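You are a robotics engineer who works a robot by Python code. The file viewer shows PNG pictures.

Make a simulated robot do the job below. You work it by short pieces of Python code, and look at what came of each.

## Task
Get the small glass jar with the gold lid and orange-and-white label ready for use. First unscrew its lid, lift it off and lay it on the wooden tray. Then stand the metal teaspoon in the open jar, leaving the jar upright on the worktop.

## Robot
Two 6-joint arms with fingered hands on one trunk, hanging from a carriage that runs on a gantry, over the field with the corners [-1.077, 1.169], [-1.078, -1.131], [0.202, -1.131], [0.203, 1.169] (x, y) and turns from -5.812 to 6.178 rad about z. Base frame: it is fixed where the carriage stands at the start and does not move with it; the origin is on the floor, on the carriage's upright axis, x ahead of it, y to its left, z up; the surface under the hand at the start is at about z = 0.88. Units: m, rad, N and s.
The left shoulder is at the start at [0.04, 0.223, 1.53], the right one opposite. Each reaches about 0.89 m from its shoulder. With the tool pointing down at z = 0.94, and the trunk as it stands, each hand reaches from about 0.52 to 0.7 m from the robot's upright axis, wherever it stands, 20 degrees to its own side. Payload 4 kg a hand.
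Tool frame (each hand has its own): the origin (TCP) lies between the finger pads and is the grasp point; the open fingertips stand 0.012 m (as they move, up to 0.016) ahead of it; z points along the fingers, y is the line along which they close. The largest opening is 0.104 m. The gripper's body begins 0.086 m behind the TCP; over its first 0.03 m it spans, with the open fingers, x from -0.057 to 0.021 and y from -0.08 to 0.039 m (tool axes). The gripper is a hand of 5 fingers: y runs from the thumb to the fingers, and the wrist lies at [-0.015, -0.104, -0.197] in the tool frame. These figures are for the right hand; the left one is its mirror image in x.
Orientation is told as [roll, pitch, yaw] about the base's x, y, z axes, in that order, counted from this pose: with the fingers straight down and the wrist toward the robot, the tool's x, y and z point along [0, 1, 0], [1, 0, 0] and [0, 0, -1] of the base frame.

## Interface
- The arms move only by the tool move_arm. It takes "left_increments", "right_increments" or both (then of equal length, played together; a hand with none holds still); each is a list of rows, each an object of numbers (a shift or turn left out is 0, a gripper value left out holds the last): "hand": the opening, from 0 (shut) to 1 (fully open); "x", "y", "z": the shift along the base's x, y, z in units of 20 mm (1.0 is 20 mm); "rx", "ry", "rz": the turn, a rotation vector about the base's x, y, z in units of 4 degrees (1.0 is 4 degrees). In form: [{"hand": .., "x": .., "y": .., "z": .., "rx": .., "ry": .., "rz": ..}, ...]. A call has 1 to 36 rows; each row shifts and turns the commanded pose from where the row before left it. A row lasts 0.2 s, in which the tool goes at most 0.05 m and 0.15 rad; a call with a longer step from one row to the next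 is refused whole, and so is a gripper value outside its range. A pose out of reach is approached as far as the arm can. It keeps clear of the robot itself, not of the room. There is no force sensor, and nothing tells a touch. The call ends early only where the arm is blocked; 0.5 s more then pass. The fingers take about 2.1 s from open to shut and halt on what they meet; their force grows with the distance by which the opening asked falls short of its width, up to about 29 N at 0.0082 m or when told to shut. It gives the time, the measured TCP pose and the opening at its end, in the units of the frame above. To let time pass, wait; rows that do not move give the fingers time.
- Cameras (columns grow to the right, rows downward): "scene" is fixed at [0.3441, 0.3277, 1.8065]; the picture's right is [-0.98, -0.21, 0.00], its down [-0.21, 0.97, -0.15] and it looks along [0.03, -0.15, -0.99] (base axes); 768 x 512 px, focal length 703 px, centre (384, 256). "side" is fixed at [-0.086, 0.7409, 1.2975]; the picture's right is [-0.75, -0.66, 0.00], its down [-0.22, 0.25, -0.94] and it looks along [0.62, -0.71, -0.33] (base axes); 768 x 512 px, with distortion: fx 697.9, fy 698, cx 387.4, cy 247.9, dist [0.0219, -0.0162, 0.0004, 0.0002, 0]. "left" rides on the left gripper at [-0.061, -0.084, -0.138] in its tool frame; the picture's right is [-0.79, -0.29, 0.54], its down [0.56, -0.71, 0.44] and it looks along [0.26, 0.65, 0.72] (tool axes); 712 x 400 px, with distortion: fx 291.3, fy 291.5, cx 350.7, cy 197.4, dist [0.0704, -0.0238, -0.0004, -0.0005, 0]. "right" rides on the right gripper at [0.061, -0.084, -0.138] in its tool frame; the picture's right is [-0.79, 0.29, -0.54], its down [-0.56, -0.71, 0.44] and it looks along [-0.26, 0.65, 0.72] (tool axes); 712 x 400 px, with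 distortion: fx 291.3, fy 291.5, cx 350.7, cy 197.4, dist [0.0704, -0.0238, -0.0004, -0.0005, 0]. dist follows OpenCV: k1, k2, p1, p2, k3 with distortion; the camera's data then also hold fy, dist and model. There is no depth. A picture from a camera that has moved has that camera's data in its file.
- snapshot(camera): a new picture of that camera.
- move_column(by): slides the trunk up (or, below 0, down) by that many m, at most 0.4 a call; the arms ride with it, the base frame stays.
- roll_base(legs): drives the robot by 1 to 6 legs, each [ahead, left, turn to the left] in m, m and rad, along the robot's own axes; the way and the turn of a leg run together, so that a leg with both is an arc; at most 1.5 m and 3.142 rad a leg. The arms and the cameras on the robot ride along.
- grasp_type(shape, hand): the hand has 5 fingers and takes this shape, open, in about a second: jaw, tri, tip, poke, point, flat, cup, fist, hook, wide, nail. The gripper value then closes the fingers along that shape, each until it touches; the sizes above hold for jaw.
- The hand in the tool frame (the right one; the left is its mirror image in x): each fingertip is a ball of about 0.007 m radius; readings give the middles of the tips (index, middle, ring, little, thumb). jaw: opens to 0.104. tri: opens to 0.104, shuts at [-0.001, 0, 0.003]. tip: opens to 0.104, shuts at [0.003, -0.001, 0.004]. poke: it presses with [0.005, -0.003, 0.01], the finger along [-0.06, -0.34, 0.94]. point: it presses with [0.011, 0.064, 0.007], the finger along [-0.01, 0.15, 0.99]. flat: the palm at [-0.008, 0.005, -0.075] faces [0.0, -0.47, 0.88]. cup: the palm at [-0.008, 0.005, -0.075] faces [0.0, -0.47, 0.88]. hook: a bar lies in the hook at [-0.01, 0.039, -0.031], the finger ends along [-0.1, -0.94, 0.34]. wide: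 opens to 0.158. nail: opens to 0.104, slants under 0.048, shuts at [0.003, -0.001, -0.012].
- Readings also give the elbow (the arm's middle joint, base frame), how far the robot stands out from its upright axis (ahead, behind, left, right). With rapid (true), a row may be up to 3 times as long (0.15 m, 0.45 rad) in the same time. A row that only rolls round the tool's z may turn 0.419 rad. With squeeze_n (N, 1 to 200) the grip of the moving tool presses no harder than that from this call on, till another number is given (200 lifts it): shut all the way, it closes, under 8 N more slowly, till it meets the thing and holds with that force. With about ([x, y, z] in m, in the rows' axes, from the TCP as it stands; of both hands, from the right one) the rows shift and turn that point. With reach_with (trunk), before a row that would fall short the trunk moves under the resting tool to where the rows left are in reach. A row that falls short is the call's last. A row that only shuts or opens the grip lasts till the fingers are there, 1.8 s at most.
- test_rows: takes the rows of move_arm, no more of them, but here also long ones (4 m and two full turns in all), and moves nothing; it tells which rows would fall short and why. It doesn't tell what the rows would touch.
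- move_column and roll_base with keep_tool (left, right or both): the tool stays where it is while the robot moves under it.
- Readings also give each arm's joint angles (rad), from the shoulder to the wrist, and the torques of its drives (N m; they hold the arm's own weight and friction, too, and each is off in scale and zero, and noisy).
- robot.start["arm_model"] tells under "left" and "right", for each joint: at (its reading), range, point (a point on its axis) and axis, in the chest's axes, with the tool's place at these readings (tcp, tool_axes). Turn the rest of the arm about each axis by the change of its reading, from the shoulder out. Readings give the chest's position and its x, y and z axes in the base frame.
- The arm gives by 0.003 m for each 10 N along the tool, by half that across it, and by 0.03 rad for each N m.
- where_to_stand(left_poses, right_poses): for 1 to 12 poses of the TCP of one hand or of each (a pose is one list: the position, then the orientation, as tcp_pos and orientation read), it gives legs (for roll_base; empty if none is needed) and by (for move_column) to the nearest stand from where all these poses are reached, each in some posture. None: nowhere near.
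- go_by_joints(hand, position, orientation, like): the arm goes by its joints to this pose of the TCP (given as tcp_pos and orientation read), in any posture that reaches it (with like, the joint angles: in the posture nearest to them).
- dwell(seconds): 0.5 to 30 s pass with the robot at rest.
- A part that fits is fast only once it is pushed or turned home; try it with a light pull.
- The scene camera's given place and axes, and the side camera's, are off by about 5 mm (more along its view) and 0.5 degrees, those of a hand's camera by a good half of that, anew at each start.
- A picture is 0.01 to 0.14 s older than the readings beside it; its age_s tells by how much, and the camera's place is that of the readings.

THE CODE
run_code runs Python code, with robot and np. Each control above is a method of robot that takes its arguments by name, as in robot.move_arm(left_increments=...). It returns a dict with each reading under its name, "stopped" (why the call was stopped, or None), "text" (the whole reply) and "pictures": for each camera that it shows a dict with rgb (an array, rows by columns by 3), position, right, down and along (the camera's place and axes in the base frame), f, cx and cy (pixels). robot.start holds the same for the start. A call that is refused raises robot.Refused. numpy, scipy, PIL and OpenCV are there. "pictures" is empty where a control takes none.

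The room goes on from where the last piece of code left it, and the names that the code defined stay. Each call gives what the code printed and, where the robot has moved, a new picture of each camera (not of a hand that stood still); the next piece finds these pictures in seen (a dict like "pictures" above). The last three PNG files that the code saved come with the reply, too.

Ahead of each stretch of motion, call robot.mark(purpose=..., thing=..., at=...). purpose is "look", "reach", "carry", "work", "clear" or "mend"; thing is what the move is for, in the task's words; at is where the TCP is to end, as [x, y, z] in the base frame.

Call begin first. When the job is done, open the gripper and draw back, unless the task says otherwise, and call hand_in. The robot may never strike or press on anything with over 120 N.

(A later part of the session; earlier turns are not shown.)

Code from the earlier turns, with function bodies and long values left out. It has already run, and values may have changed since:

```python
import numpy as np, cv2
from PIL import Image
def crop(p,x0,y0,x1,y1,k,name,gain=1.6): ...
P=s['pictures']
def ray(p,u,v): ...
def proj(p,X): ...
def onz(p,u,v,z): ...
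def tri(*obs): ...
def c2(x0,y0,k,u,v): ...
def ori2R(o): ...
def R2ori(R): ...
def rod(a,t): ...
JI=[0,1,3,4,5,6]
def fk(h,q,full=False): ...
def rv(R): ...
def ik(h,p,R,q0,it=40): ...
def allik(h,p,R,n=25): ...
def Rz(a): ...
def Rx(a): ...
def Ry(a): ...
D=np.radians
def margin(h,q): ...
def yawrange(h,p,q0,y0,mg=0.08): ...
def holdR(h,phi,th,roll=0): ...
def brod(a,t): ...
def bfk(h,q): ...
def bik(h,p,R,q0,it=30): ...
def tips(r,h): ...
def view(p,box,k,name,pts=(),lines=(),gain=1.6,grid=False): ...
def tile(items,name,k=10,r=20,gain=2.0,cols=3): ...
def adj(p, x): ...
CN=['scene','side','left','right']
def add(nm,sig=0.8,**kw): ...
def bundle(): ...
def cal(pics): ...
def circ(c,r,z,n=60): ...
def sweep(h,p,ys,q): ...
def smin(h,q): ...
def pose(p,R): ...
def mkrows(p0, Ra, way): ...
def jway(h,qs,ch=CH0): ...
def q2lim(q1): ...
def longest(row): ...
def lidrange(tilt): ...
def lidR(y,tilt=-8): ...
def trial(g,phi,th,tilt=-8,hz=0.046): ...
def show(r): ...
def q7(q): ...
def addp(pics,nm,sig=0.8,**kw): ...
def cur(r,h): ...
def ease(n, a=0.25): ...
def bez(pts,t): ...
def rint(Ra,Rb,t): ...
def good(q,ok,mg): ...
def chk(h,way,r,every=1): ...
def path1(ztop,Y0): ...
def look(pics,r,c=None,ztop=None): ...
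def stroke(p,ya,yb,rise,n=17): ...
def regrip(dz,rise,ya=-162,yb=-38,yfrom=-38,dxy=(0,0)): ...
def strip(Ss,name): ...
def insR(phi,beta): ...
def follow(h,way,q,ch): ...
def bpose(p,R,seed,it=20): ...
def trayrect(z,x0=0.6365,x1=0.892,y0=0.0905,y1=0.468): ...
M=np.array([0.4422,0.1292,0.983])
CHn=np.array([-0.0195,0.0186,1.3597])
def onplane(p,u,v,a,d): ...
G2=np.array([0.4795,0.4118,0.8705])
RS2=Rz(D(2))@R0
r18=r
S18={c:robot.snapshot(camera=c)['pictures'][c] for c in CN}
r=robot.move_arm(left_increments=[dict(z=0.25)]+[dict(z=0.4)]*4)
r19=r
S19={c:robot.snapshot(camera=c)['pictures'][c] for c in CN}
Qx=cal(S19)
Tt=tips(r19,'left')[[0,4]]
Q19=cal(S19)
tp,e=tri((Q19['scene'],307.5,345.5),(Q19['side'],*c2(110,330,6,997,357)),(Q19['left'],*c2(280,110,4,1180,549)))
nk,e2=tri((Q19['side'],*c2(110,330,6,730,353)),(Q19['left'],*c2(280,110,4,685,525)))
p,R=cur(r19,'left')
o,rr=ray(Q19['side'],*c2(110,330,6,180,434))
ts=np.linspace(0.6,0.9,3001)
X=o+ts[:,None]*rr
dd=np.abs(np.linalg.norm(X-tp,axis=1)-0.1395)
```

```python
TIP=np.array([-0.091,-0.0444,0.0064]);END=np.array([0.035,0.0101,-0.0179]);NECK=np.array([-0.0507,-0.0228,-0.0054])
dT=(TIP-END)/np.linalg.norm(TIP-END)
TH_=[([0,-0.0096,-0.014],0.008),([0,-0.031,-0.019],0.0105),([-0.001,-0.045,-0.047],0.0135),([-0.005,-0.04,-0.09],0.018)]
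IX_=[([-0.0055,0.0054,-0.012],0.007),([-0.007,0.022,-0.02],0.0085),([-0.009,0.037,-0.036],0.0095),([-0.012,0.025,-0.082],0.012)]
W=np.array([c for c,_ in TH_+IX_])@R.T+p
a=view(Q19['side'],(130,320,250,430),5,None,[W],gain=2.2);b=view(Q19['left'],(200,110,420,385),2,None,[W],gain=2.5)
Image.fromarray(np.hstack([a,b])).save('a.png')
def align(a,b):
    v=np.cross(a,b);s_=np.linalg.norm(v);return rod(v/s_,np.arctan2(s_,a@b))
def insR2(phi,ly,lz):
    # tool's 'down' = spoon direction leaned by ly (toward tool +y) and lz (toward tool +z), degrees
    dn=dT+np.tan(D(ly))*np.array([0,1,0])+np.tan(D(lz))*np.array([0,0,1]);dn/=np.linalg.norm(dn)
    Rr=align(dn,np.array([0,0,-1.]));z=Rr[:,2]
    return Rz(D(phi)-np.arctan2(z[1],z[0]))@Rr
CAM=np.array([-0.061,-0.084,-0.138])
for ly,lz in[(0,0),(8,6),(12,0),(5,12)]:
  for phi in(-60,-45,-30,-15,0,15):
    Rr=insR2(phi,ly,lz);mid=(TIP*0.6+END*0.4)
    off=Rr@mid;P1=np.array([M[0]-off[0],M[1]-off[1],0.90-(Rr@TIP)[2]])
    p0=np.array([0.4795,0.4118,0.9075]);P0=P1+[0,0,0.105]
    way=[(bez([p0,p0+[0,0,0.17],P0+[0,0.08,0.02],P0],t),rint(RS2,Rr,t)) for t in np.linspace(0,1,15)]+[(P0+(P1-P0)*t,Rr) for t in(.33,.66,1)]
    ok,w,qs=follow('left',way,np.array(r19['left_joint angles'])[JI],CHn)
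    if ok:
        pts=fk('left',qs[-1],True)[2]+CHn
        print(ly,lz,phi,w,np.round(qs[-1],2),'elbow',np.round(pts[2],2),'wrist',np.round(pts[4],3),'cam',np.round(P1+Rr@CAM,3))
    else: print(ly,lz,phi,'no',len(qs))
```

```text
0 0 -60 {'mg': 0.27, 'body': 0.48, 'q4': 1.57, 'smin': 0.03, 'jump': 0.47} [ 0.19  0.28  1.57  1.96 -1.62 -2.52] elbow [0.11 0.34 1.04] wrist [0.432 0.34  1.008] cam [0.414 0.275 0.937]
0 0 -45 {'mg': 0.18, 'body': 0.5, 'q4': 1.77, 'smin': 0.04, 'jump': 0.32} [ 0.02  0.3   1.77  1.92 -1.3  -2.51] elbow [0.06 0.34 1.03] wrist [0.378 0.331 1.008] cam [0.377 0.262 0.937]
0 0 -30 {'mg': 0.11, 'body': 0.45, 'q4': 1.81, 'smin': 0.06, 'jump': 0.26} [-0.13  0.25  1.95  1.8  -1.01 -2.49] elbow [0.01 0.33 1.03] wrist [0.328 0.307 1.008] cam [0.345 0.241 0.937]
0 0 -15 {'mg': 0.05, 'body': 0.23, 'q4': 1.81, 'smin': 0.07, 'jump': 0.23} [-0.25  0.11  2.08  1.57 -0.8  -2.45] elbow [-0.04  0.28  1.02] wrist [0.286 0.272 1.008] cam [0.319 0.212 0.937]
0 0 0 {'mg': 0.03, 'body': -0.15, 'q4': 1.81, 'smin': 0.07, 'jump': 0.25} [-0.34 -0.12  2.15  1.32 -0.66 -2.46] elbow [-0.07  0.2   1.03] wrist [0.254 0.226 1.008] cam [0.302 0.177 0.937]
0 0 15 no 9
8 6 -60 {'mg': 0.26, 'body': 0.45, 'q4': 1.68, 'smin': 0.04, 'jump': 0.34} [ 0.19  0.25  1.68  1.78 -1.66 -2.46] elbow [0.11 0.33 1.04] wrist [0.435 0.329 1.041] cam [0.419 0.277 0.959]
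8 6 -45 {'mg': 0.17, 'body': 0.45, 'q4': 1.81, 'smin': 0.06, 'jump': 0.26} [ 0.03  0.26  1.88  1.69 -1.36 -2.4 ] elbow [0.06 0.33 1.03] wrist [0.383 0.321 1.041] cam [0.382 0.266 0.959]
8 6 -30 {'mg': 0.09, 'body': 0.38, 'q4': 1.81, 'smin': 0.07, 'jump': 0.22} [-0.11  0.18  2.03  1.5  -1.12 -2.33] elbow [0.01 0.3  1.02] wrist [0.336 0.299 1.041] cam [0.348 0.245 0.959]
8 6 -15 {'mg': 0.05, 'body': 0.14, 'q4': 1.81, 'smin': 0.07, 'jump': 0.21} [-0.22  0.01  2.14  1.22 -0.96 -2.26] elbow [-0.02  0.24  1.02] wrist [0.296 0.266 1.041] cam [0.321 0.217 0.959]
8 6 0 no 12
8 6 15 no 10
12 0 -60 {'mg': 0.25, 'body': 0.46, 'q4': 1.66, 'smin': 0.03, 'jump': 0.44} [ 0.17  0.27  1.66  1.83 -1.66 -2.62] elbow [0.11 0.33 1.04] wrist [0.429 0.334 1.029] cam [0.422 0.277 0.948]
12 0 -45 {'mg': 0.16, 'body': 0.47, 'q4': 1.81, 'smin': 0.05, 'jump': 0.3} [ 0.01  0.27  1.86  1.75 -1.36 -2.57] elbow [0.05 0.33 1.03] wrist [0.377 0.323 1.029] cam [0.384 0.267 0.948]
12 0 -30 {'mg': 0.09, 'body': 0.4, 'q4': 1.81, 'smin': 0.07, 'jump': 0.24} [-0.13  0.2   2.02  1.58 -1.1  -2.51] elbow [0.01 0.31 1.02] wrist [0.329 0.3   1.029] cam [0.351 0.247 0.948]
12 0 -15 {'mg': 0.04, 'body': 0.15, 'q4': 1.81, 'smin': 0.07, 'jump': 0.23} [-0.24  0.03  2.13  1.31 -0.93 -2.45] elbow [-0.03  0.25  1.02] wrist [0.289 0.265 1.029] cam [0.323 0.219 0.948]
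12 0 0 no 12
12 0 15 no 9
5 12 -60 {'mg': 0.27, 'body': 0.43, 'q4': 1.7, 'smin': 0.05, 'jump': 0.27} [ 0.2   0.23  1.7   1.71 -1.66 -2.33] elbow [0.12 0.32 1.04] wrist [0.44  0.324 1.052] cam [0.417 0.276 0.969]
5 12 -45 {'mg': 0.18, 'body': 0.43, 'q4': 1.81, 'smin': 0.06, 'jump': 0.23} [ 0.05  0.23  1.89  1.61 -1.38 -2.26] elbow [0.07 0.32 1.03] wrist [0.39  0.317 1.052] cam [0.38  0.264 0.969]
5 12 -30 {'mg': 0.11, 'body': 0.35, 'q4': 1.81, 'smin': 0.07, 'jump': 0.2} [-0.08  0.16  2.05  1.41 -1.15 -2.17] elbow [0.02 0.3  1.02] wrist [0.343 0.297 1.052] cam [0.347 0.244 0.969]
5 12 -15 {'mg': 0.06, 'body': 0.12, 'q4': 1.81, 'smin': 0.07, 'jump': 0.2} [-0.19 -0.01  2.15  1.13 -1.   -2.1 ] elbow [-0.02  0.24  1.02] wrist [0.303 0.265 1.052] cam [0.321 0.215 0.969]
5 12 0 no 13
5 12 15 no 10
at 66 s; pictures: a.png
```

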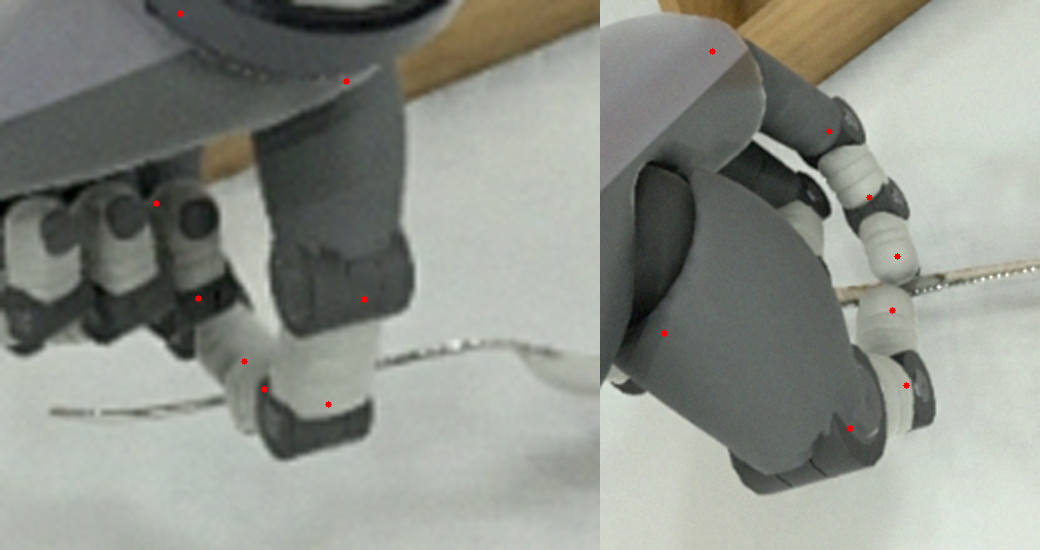

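```python
def caps(L,n=6):
    o=[]
    for (a,ra),(b,rb) in zip(L,L[1:]):
        for t in np.linspace(0,1,n):o.append(np.r_[np.array(a)+(np.array(b)-a)*t,ra+(rb-ra)*t])
    return np.array(o)
def opened(L,dy): return [(np.array(c)+[0,dy*k,0],r_) for (c,r_),k in zip(L,(1,0.9,0.6,0.1))]
HANDS=np.vstack([caps(TH_),caps(IX_),caps(opened(TH_,-0.008)),caps(opened(IX_,0.008))])
prof=np.array([[0.0255,0.9815],[0.0258,0.965],[0.0345,0.953],[0.0345,0.885]])
PROF=np.vstack([a+(b-a)*np.linspace(0,1,25)[:,None] for a,b in zip(prof,prof[1:])])
def clear(S,Rr,P_):
    Wd=S[:,:3]@Rr.T+P_;rz=np.c_[np.linalg.norm(Wd[:,:2]-M[:2],axis=1),Wd[:,2]]
    return (np.linalg.norm(rz[:,None]-PROF[None],axis=2).min(1)-0.0017-S[:,3]).min()
def spoon(TIP,NECK,END):
    g=END+(NECK-END)*0.4
    return caps([(END,0.004),(g,0.004),(NECK,0.003),(NECK+(TIP-NECK)*0.15,0.011),(NECK+(TIP-NECK)*0.42,0.0155),(NECK+(TIP-NECK)*0.8,0.011),(TIP,0.002)],8)
SPN=spoon(TIP,NECK,END)
def deepest(Rr,hc=0.003,sc_=0.003):
    best=None
    for dx in np.arange(-0.016,0.0161,0.002):
      for dy in np.arange(-0.016,0.0161,0.002):
        off=Rr@(TIP*0.6+END*0.4);xy=M[:2]-off[:2]+[dx,dy]
        if clear(SPN,Rr,np.r_[xy,0.90-(Rr@TIP)[2]])<sc_:continue
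        for zt_ in np.arange(0.915,0.8855,-0.001):
            P_=np.r_[xy,zt_-(Rr@TIP)[2]]
            if clear(HANDS,Rr,P_)<hc:break
            if best is None or zt_<best[0]-1e-6:best=(zt_,P_,dx,dy)
    return best
for ly in(0,6,12):
    for lz in(0,6,12): print(ly,lz,deepest(insR2(-38,ly,lz)))
```

```text
0 0 (np.float64(0.899), array([0.4543, 0.1326, 0.9997]), np.float64(0.005999999999999998), np.float64(0.013999999999999999))
0 6 (np.float64(0.899), array([0.4658, 0.1258, 0.9981]), np.float64(0.013999999999999999), np.float64(0.010000000000000002))
0 12 (np.float64(0.9), array([0.4671, 0.1232, 0.9965]), np.float64(0.012), np.float64(0.010000000000000002))
6 0 (np.float64(0.901), array([0.4455, 0.1268, 1.0007]), np.float64(0.0), np.float64(0.012))
6 6 (np.float64(0.901), array([0.4551, 0.122 , 0.9989]), np.float64(0.005999999999999998), np.float64(0.010000000000000002))
6 12 (np.float64(0.901), array([0.4664, 0.1154, 0.9961]), np.float64(0.013999999999999999), np.float64(0.005999999999999998))
12 0 (np.float64(0.902), array([0.4364, 0.1189, 0.9994]), np.float64(-0.006), np.float64(0.008))
12 6 (np.float64(0.902), array([0.438 , 0.1041, 0.9975]), np.float64(-0.008), np.float64(-0.004))
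12 12 (np.float64(0.902), array([0.4413, 0.1015, 0.9947]), np.float64(-0.008), np.float64(-0.004))
at 66 s; pictures: none, as the robot has not moved
```

```python
RI=insR2(-38,4,6)
bowl=NECK+(TIP-NECK)*0.5
P0=np.r_[M[:2]-(RI@bowl)[:2],0.999-(RI@TIP)[2]];p0=np.array([0.4795,0.4118,0.9075])
print(P0,np.degrees(np.linalg.norm(rv(RI@RS2.T))))
way=[(bez([p0,p0+[0,0,0.17],P0+[0,0.09,0.035],P0],t),rint(RS2,RI,np.clip(t*1.08-0.02,0,1))) for t in ease(26,0.2)]
ok,w,qs=follow('left',way,np.array(r19['left_joint angles'])[JI],CHn);print(ok,w)
for (pp,Rr),q in list(zip(way,qs))[::2]: print(np.round(pp+Rr@TIP,3),'jar clear %.3f'%clear(SPN,Rr,pp),'cam z %.3f'%(pp+Rr@CAM)[2],np.round(q,2))
rows=mkrows(p0,RS2,way);print(max(np.linalg.norm([x['rx'],x['ry'],x['rz']])*4 for x in rows))
t=robot.test_rows(left_increments=rows)['text'];print(t)
if ok and t.startswith('every row') and min(clear(SPN,Rr,pp) for pp,Rr in way)>0.01:
    robot.mark(purpose='carry',thing='metal teaspoon into the jar',at=[float(v) for v in P0-[0,0,0.097]])
    r=robot.move_arm(left_increments=rows);show(r);r20=r
```

```text
[0.4541 0.1098 1.0974] 125.70929065805926
True {'mg': 0.16, 'body': 0.49, 'q4': 1.82, 'smin': 0.06, 'jump': 0.18}
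[0.438 0.319 0.903] jar clear 0.151 cam z 1.048 [ 0.05  0.41  1.82  0.34 -1.2   0.14]
[0.435 0.32  0.919] jar clear 0.152 cam z 1.062 [ 0.03  0.45  1.87  0.37 -1.2   0.13]
[0.424 0.32  0.944] jar clear 0.151 cam z 1.083 [-0.04  0.53  1.99  0.45 -1.11  0.07]
[0.412 0.314 0.97 ] jar clear 0.147 cam z 1.101 [-0.12  0.63  2.11  0.53 -0.97 -0.01]
[0.404 0.302 0.99 ] jar clear 0.139 cam z 1.111 [-0.18  0.7   2.2   0.6  -0.81 -0.12]
[0.399 0.285 1.003] jar clear 0.128 cam z 1.113 [-0.22  0.74  2.27  0.7  -0.69 -0.3 ]
[0.398 0.264 1.012] jar clear 0.110 cam z 1.111 [-0.23  0.73  2.32  0.86 -0.61 -0.57]
[0.401 0.24  1.016] jar clear 0.089 cam z 1.103 [-0.21  0.7   2.35  1.08 -0.6  -0.92]
[0.408 0.215 1.016] jar clear 0.066 cam z 1.093 [-0.16  0.65  2.34  1.33 -0.67 -1.29]
[0.419 0.189 1.014] jar clear 0.043 cam z 1.080 [-0.1   0.56  2.3   1.52 -0.81 -1.62]
[0.434 0.163 1.008] jar clear 0.025 cam z 1.067 [-0.02  0.45  2.23  1.64 -1.   -1.89]
[0.444 0.144 1.003] jar clear 0.020 cam z 1.058 [ 0.03  0.36  2.17  1.66 -1.14 -2.04]
[0.444 0.134 0.999] jar clear 0.023 cam z 1.054 [ 0.03  0.3   2.17  1.61 -1.17 -2.03]
6.524817347451191
every row is in reach
left fingertips at the last pose, as now bent (base frame): [[0.44, 0.112, 1.097], [0.418, 0.146, 1.121], [0.42, 0.153, 1.138], [0.425, 0.16, 1.153], [0.449, 0.126, 1.098]]
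t 71.5
stopped None
left_tcp_pos [0.4532, 0.1093, 1.0979]
left_orientation [1.273, -0.329, -2.135]
left_width 0.0
left_fingertips [[-0.0056, 0.0041, -0.012], [0.0098, -0.0032, -0.0564], [0.0269, -0.005, -0.0617], [0.0427, -0.0074, -0.0678], [-0.0007, -0.0093, -0.0142]]
left_joint angles [0.026, 0.298, 0.0, 2.171, 1.609, -1.176, -2.032]
left_joint torques [9.01, 2.67, -0.47, 5.0, 0.68, 0.53, 0.03]
right_tcp_pos [0.4691, -0.0804, 0.9998]
right_orientation [1.134, 0.006, -0.092]
right_width 0.1011
right_fingertips [[0.0105, 0.0571, 0.0028], [-0.0098, 0.0592, 0.0036], [-0.031, 0.0584, 0.001], [-0.0552, 0.055, -0.0183], [-0.0001, -0.0602, 0.0017]]
right_joint angles [-0.047, 0.038, 0.0, 2.035, 0.881, -1.07, 0.49]
right_joint torques [8.82, 0.25, 0.29, 8.65, 0.11, 0.81, -0.01]
chest position [-0.0196, 0.0187, 1.3596]
at 72 s; pictures: scene, left, side
```

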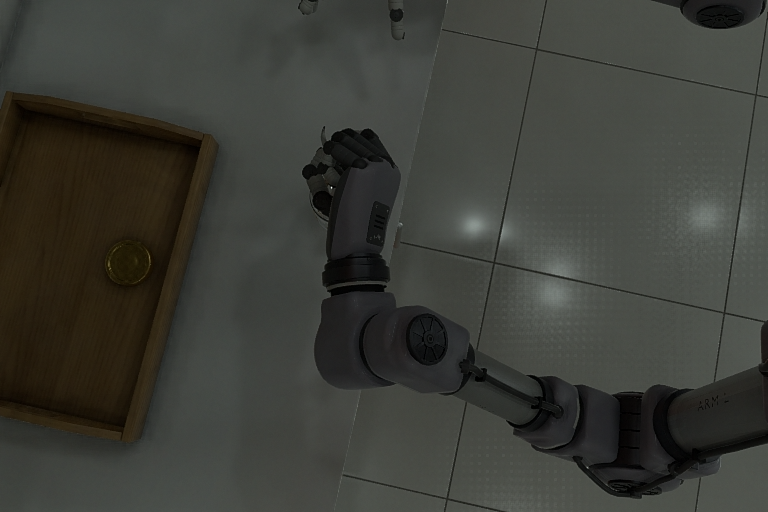

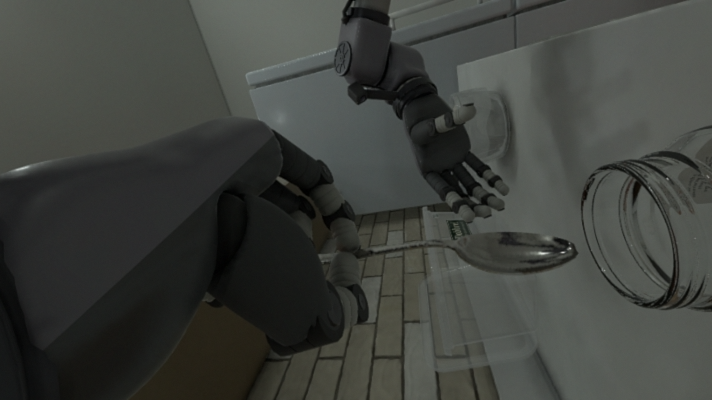

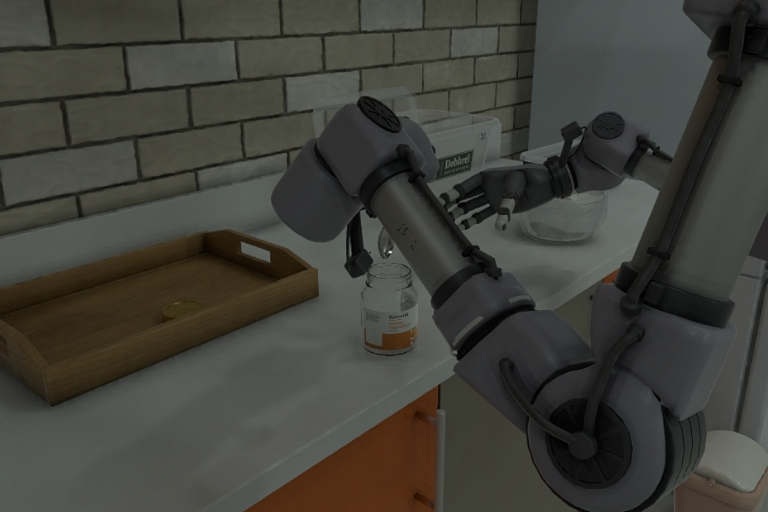

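```python
S20={c:robot.snapshot(camera=c)['pictures'][c] for c in CN};Q20=cal(S20);p,R=cur(r20,'left')
Wp=np.array([TIP,NECK,END])@R.T+p;ls=[circ(M,0.0255,M[2])]
view(Q20['right'],(40,170,280,400),4,'a.png',[Wp],ls,gain=2.2)
view(Q20['left'],(330,130,712,330),3,'b.png',[Wp],ls,gain=2.5)
view(Q20['side'],(345,210,435,300),10,'c.png',[Wp],ls,gain=2.0)
print(Wp,proj(Q20['scene'],Wp))
```

```text
[[0.4429 0.1315 0.9994]
 [0.4397 0.1254 1.0462]
 [0.449  0.1155 1.1378]] [[333.9672 186.6336]
 [335.3049 171.3496]
 [322.5885 134.1351]]
at 72 s; pictures: a.png, b.png, c.png
```

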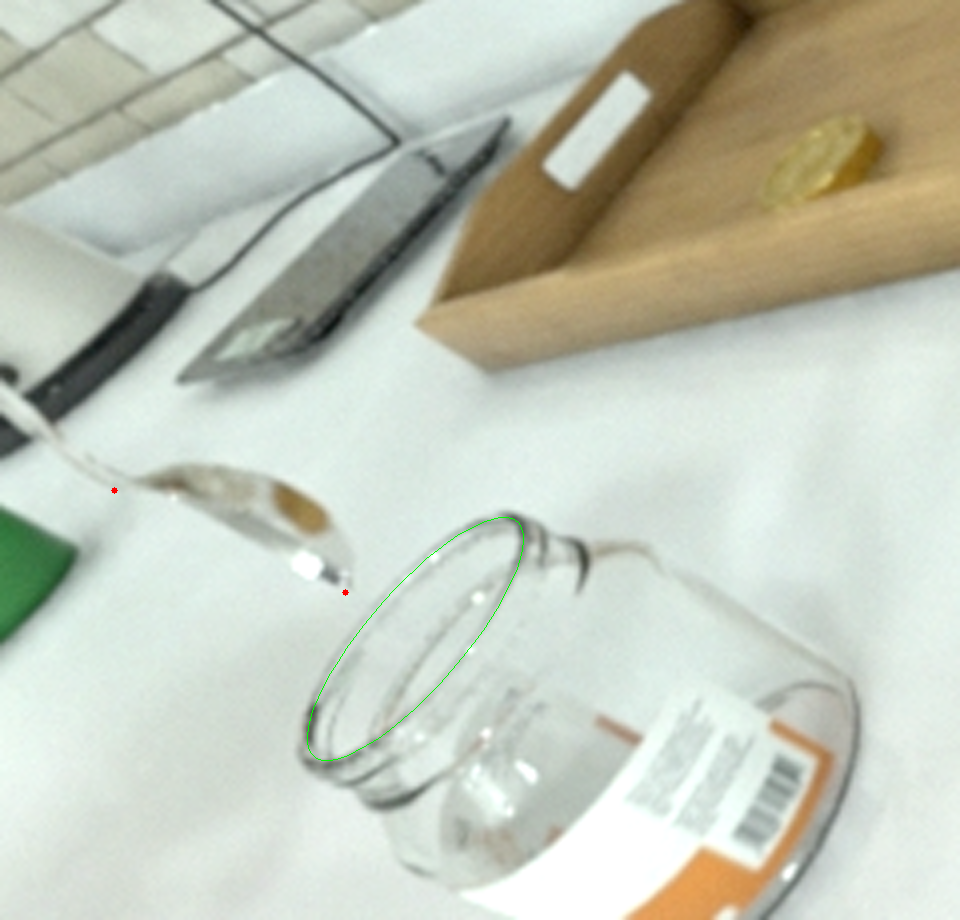

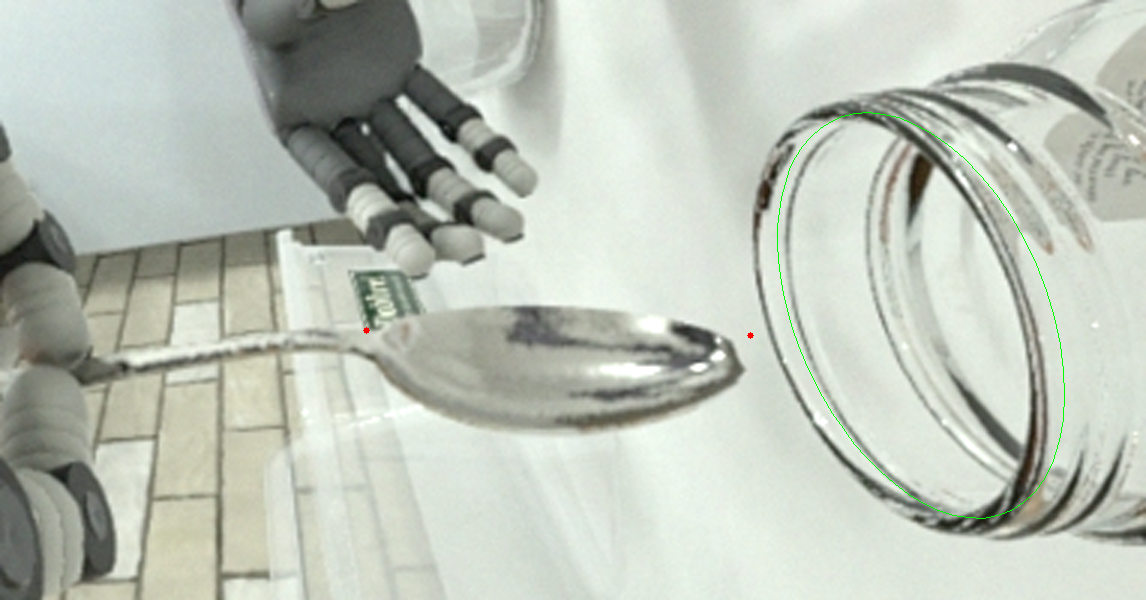

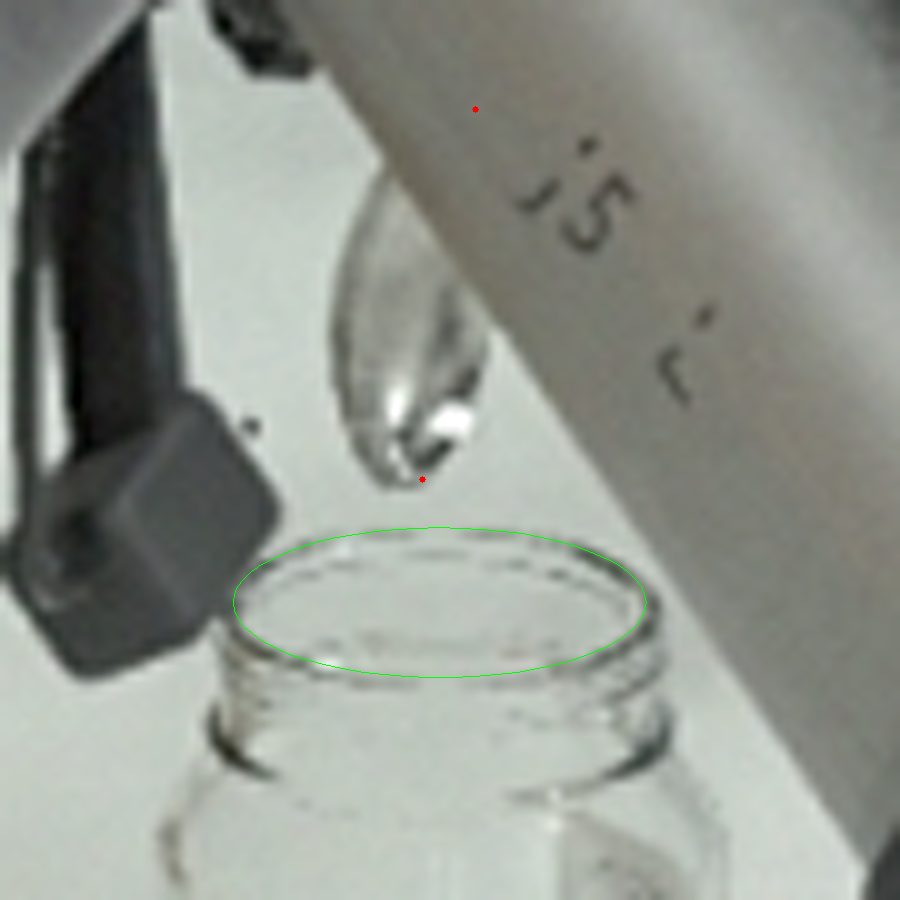

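```python
tp,e=tri((Q20['right'],*c2(40,170,4,352,588)),(Q20['side'],*c2(345,210,10,398,488)),(Q20['left'],*c2(330,130,3,744,370)))
nk,e2=tri((Q20['right'],*c2(40,170,4,130,482)),(Q20['left'],*c2(330,130,3,360,340)))
print(tp,e,nk,e2)
p=P0.copy();R=RI
TIP2=R.T@(tp-p);NECK2=R.T@(nk-p);END2=END+(TIP-TIP2)*0.4;print(TIP2,NECK2,END2)
SPN=spoon(TIP2,NECK2,END2)
res=[]
for dx in np.arange(-0.012,0.0121,0.002):
  for dy in np.arange(-0.012,0.0181,0.002):
    for z in np.arange(1.004,0.994,-0.001):
        P_=np.array([P0[0]+dx,P0[1]+dy,z]);hc=clear(HANDS,RI,P_-[0,0,0.001]);sc_=clear(SPN,RI,P_)
        if hc>=0.003 and sc_>=0.005:res.append((round(z,4),-round(hc,4),round(dx,3),round(dy,3),round(sc_,4),round((P_+RI@TIP2)[2],4)))
res.sort();print(*[[float(v) for v in x] for x in res[:10]],sep='\n')
```

```text
[0.4454 0.1335 0.9991] [0.0014, 0.0009, 0.0023] [0.4418 0.1241 1.0463] [0.0009, 0.0009]
[-0.0901 -0.0461  0.0068] [-0.0498 -0.0216 -0.0035] [ 0.0346  0.0108 -0.0181]
[1.001, -0.0037, 0.004, 0.012, 0.0053, 0.9028]
[1.001, -0.0035, 0.006, 0.01, 0.0059, 0.9028]
[1.001, -0.0033, 0.002, 0.012, 0.006, 0.9028]
[1.001, -0.0033, 0.008, 0.008, 0.0059, 0.9028]
[1.001, -0.0033, 0.01, 0.006, 0.0052, 0.9028]
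[1.002, -0.0046, 0.004, 0.012, 0.0053, 0.9038]
[1.002, -0.0044, 0.006, 0.01, 0.006, 0.9038]
[1.002, -0.0042, 0.002, 0.012, 0.006, 0.9038]
[1.002, -0.0042, 0.008, 0.008, 0.0059, 0.9038]
[1.002, -0.0042, 0.01, 0.006, 0.0052, 0.9038]
at 72 s; pictures: none, as the robot has not moved
```

```python
P1=np.array([P0[0]+0.005,P0[1]+0.009,1.001])
way=[(bez([P0,P0+[-0.003,-0.003,-0.03],P0+[0.0,0.002,-0.07],P1],t),RI) for t in ease(12,0.3)]
print([round(float(clear(SPN,RI,w[0])),4) for w in way],clear(HANDS,RI,P1))
chk('left',way,r20,4)
rows=mkrows(P0,RI,way);t=robot.test_rows(left_increments=rows)['text'];print(t)
if t.startswith('every row') and min(clear(SPN,RI,w[0]) for w in way)>0.003:
    robot.mark(purpose='carry',thing='metal teaspoon into the jar',at=[float(v) for v in P1])
    r=robot.move_arm(left_increments=rows);show(r);r21=r
    S21={c:robot.snapshot(camera=c)['pictures'][c] for c in CN};Q21=cal(S21)
    view(Q21['right'],(60,220,280,400),5,'a.png',gain=2.2)
    view(Q21['left'],(270,130,650,370),3,'b.png',gain=2.5)
```

```text
[0.0212, 0.0183, 0.014, 0.0108, 0.0081, 0.0076, 0.0068, 0.0076, 0.011, 0.009, 0.0078, 0.0073] 0.0038058020345596282
1 [0.454  0.1097 1.0959] True [ 0.02  0.3   2.17  1.61 -1.18 -2.04] body 0.490
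5 [0.4531 0.1095 1.06  ] True [-0.01  0.27  2.09  1.63 -1.19 -2.15] body 0.467
9 [0.457  0.1158 1.0135] True [-0.02  0.26  1.95  1.67 -1.2  -2.31] body 0.459
12 [0.4591 0.1188 1.001 ] True [-0.01  0.27  1.91  1.69 -1.21 -2.35] body 0.460
every row is in reach
left fingertips at the last pose, as now bent (base frame): [[0.446, 0.122, 1.0], [0.423, 0.155, 1.025], [0.426, 0.162, 1.041], [0.43, 0.169, 1.056], [0.453, 0.134, 1.001]]
t 74.4
stopped None
left_tcp_pos [0.46, 0.1177, 1.0004]
left_orientation [1.273, -0.329, -2.137]
left_width 0.0
left_fingertips [[-0.0056, 0.0041, -0.012], [0.0098, -0.0032, -0.0564], [0.0269, -0.005, -0.0617], [0.0427, -0.0074, -0.0678], [-0.0006, -0.0096, -0.0134]]
left_joint angles [-0.01, 0.264, 0.0, 1.904, 1.693, -1.208, -2.354]
left_joint torques [8.1, 3.44, -0.28, 5.68, 1.01, 0.34, 0.1]
right_tcp_pos [0.469, -0.0804, 0.9998]
right_orientation [1.134, 0.006, -0.092]
right_width 0.1011
right_fingertips [[0.0105, 0.0571, 0.0028], [-0.0098, 0.0592, 0.0036], [-0.031, 0.0584, 0.001], [-0.0552, 0.055, -0.0183], [-0.0001, -0.0602, 0.0017]]
right_joint angles [-0.047, 0.038, 0.0, 2.035, 0.881, -1.07, 0.49]
right_joint torques [8.47, 0.21, 0.69, 8.57, 0.17, 0.79, -0.01]
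chest position [-0.0196, 0.0187, 1.3595]
at 74 s; pictures: scene, left, side, a.png, b.png
```

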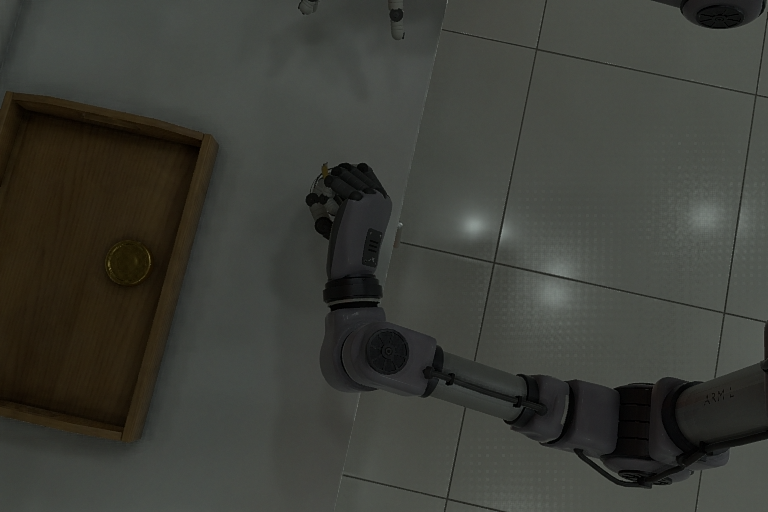

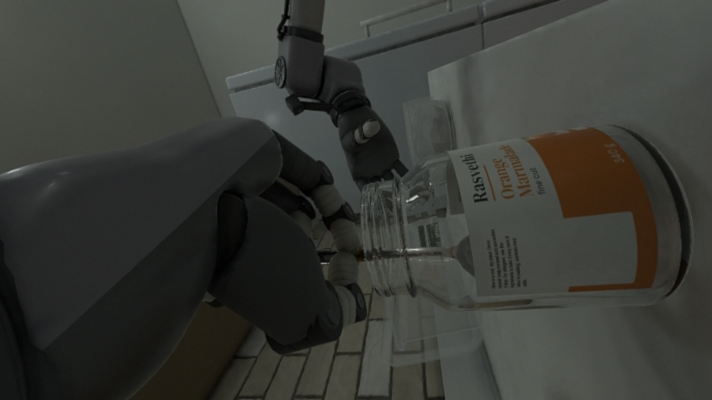

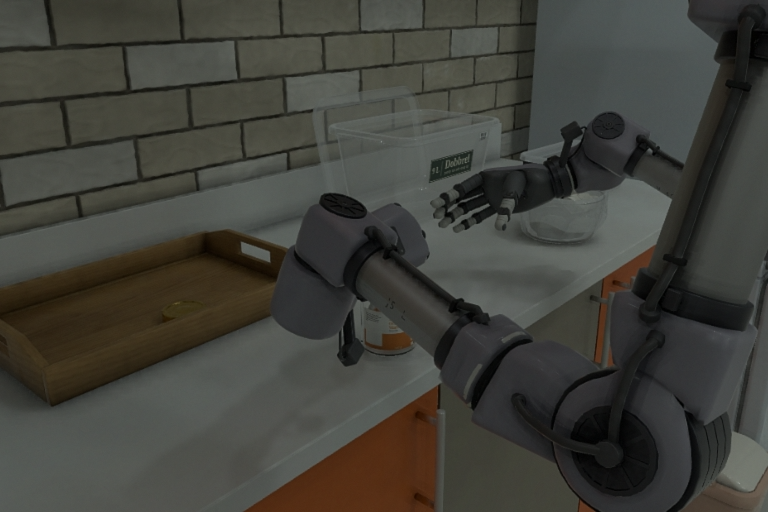

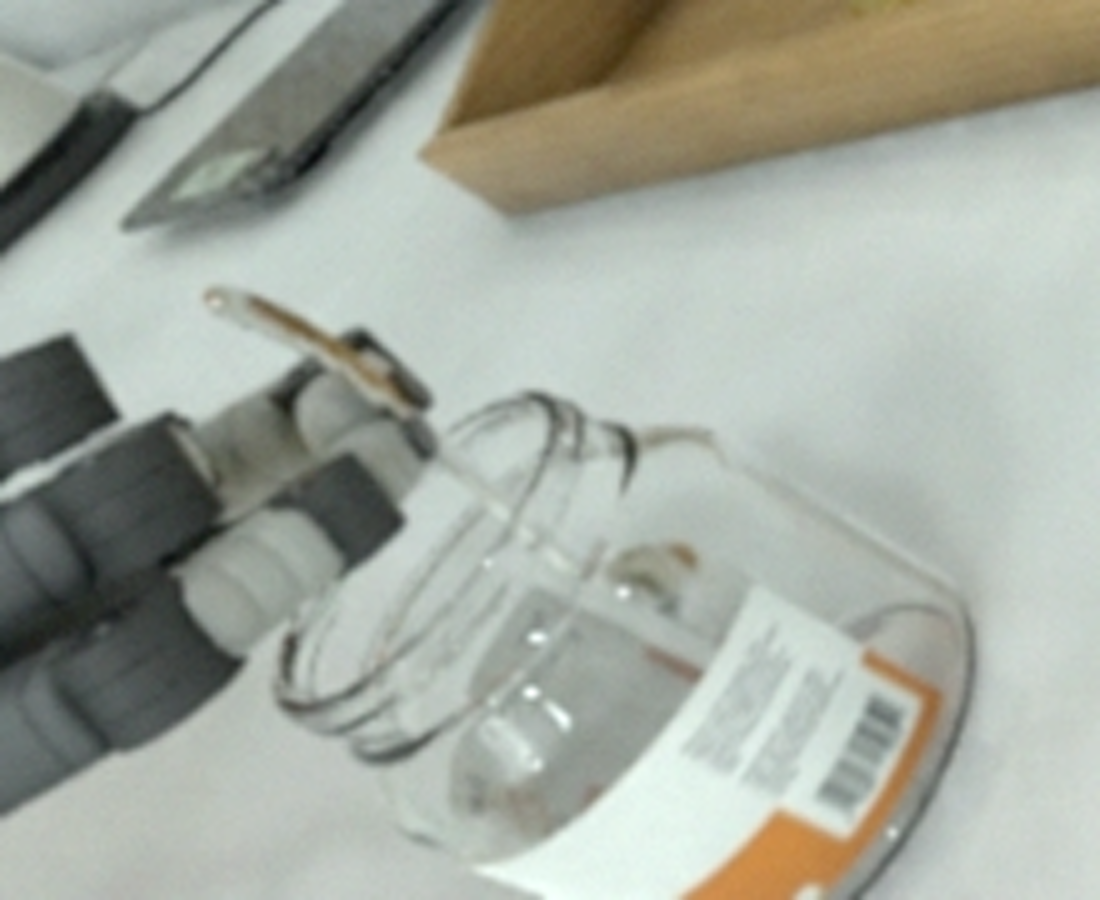

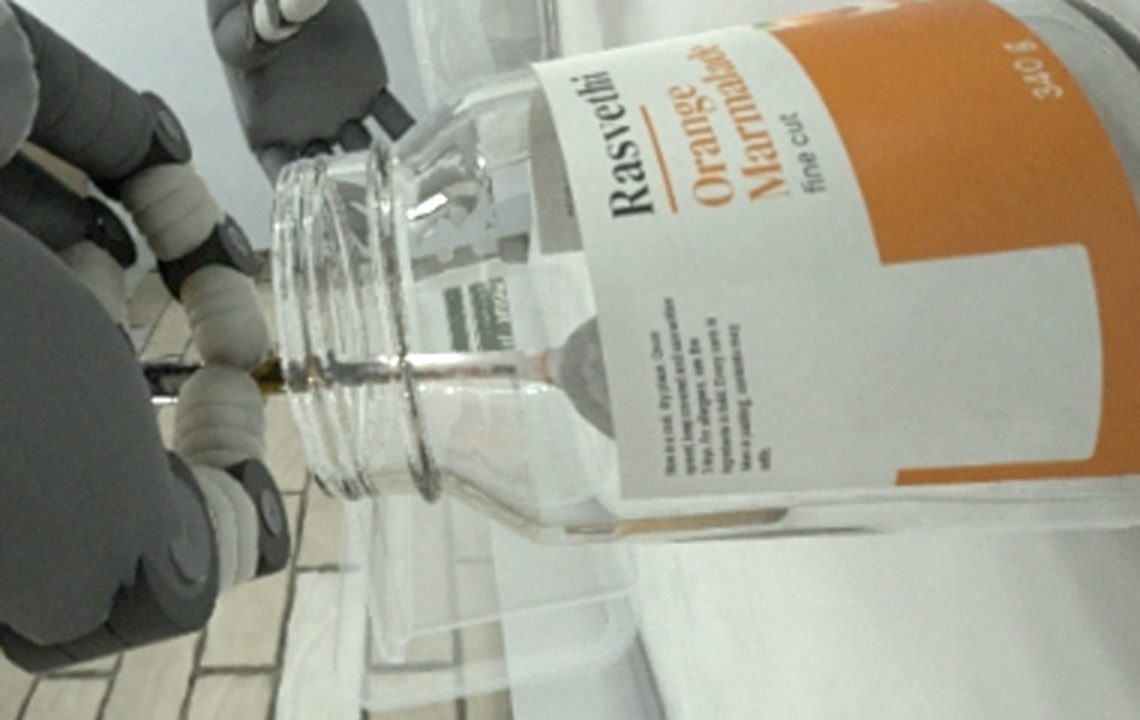

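```python
robot.mark(purpose='clear',thing='metal teaspoon',at=[0.41,0.25,1.09])
r=robot.move_arm(left_increments=[dict(z=-0.04),dict(hand=0.17),dict(z=0),dict(z=0)]);show(r);r22=r
S22={c:robot.snapshot(camera=c)['pictures'][c] for c in CN};Q22=cal(S22)
view(Q22['right'],(60,220,280,400),5,'a.png',gain=2.2)
view(Q22['left'],(270,130,650,370),3,'b.png',gain=2.5)
```

```text
t 75.9
stopped None
left_tcp_pos [0.46, 0.1178, 0.9999]
left_orientation [1.273, -0.329, -2.135]
left_width 0.0186
left_fingertips [[-0.0073, 0.0147, -0.0125], [0.0098, -0.004, -0.0474], [0.026, -0.008, -0.056], [0.0416, -0.0103, -0.0619], [0.0, -0.0172, -0.0129]]
left_joint angles [-0.01, 0.264, 0.0, 1.902, 1.693, -1.21, -2.356]
left_joint torques [8.43, 3.58, -0.47, 5.63, 0.97, 0.33, 0.06]
right_tcp_pos [0.4691, -0.0804, 0.9998]
right_orientation [1.134, 0.006, -0.092]
right_width 0.1011
right_fingertips [[0.0105, 0.0571, 0.0028], [-0.0098, 0.0592, 0.0036], [-0.031, 0.0584, 0.001], [-0.0552, 0.055, -0.0183], [-0.0001, -0.0602, 0.0017]]
right_joint angles [-0.047, 0.038, 0.0, 2.035, 0.881, -1.07, 0.49]
right_joint torques [8.61, 0.05, 0.45, 8.71, 0.15, 0.82, -0.01]
chest position [-0.0196, 0.0187, 1.3595]
at 76 s; pictures: scene, left, side, a.png, b.png
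```

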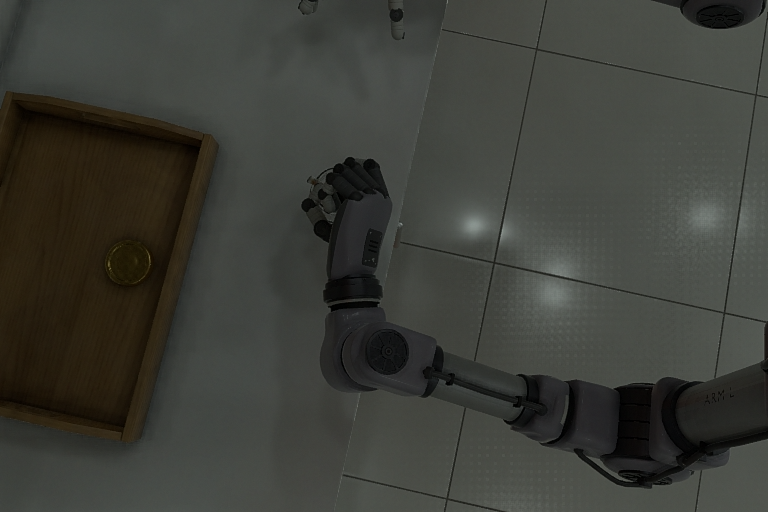

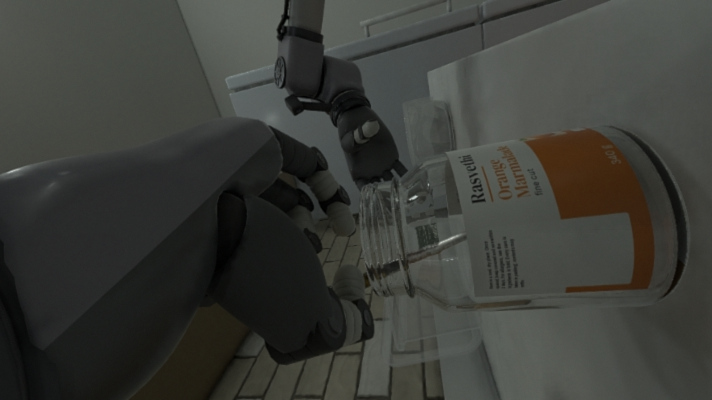

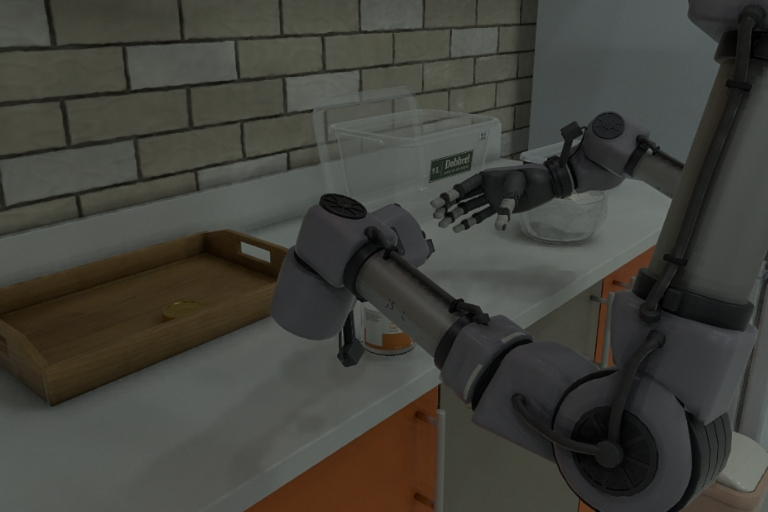

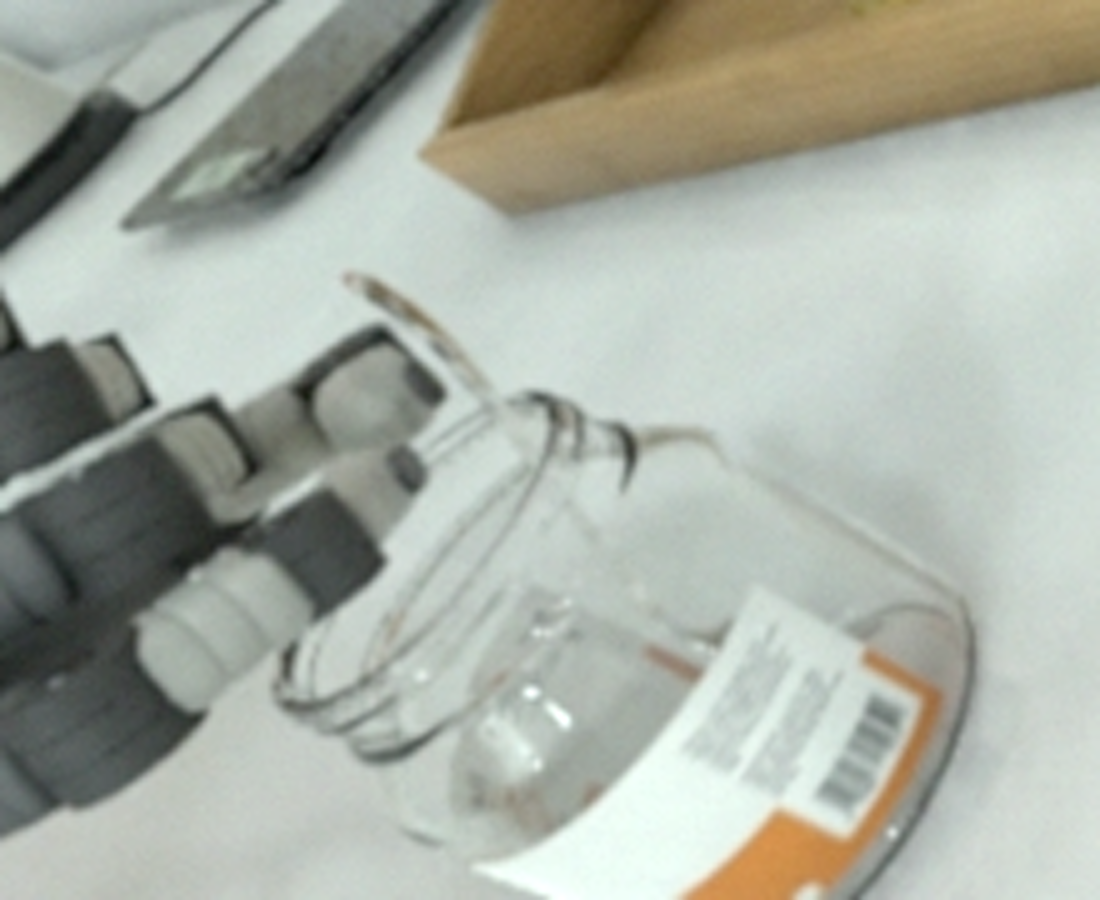

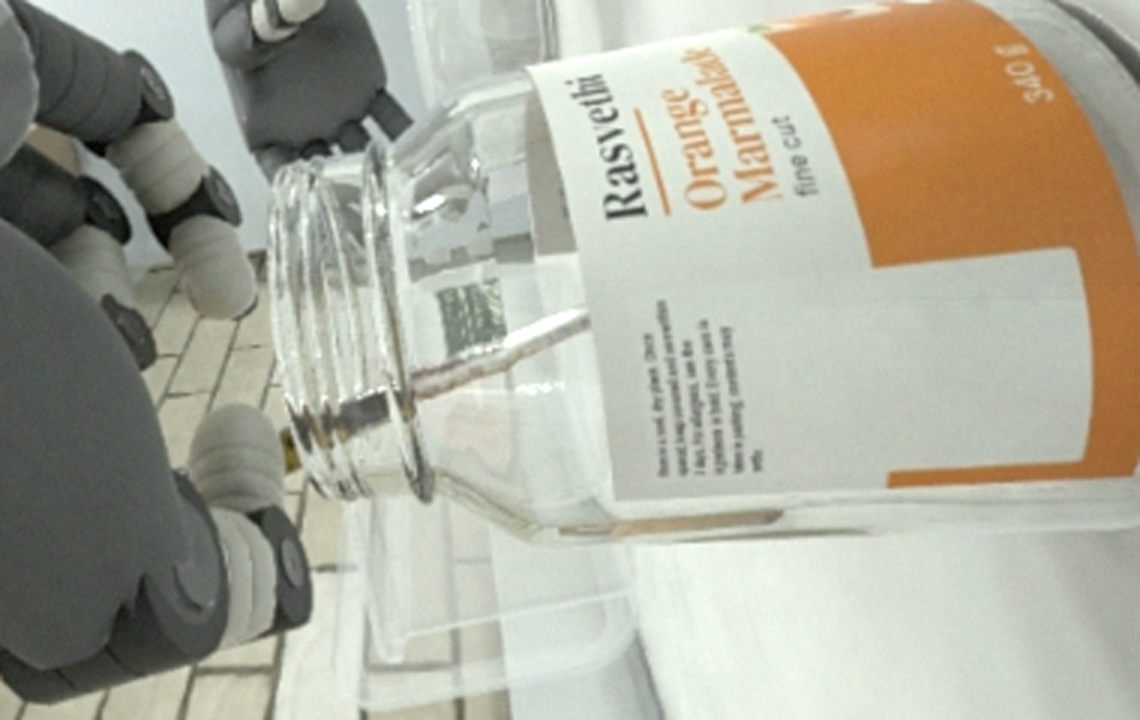

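```python
p0=P1-[0,0,0.0008];back=-RI[:,2].copy();back[2]=0;back/=np.linalg.norm(back)
E=np.array([0.42,0.25,1.09]);RE=insR2(-30,8,20)
way=[(bez([p0,p0+back*0.025+[0,0,0.04],E-[0,0.06,0.005],E],t),rint(RI,RE,t*t),None if i<4 else 1.0) for i,t in enumerate(ease(13,0.3))]
chk('left',way,r22,3);print([round(float(clear(HANDS,w[1],w[0])),3) for w in way])
rows=mkrows(p0,RI,way)+[dict(hand=1.0)];t=robot.test_rows(left_increments=rows)['text'];print(t)
if t.startswith('every row'):
    robot.mark(purpose='clear',thing='metal teaspoon and jar',at=[float(v) for v in E])
    r=robot.move_arm(left_increments=rows);show(r);r23=r
    S23={c:robot.snapshot(camera=c)['pictures'][c] for c in CN};Q23=cal(S23)
    view(Q23['right'],(40,170,300,400),4,'a.png',gain=2.2)
    view(Q23['scene'],(80,130,410,310),4,'b.png',lines=[circ(M,0.027,M[2])],gain=2.2)
    df=np.abs(S23['side']['rgb'].astype(int)-P['side']['rgb']).sum(2)
    Image.fromarray(np.clip(df*3,0,255).astype(np.uint8)).save('c.png')
```

```text
1 [0.4583 0.1195 1.0019] True [-0.01  0.27  1.91  1.69 -1.2  -2.35] body 0.464
4 [0.4461 0.1349 1.0275] True [-0.05  0.36  2.02  1.73 -1.15 -2.27] body 0.557
7 [0.4299 0.1756 1.0636] True [-0.1   0.62  2.16  1.84 -0.99 -2.14] body 0.811
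10 [0.4209 0.2275 1.0863] True [-0.16  0.98  2.22  2.01 -0.77 -2.08] body 1.170
13 [0.42 0.25 1.09] True [-0.19  1.13  2.22  2.1  -0.69 -2.09] body 1.320
[0.005, 0.01, 0.019, 0.033, 0.049, 0.064, 0.079, 0.095, 0.11, 0.123, 0.132, 0.137, 0.139]
every row is in reach
left fingertips at the last pose, as now bent (base frame): [[0.402, 0.241, 1.093], [0.392, 0.273, 1.121], [0.396, 0.281, 1.138], [0.401, 0.285, 1.154], [0.417, 0.27, 1.092]]
t 79.1
stopped None
left_tcp_pos [0.4212, 0.2509, 1.0897]
left_orientation [1.034, -0.232, -1.957]
left_width 0.0957
left_fingertips [[-0.0113, 0.0558, 0.004], [0.0098, -0.004, -0.0474], [0.026, -0.008, -0.056], [0.0416, -0.0103, -0.0619], [-0.0002, -0.0601, 0.0013]]
left_joint angles [-0.187, 1.126, 0.0, 2.224, 2.096, -0.686, -2.089]
left_joint torques [6.68, 12.28, -0.32, 3.05, 0.39, 0.37, 0.0]
right_tcp_pos [0.4692, -0.0802, 0.9998]
right_orientation [1.134, 0.006, -0.092]
right_width 0.1011
right_fingertips [[0.0105, 0.0571, 0.0028], [-0.0098, 0.0592, 0.0036], [-0.031, 0.0584, 0.001], [-0.0552, 0.055, -0.0183], [-0.0001, -0.0602, 0.0017]]
right_joint angles [-0.047, 0.038, 0.0, 2.035, 0.881, -1.07, 0.49]
right_joint torques [8.51, -0.49, 0.6, 8.63, 0.08, 0.81, -0.01]
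chest position [-0.0195, 0.0189, 1.3596]
at 82 s; pictures: scene, left, side, a.png, b.png, c.png
```

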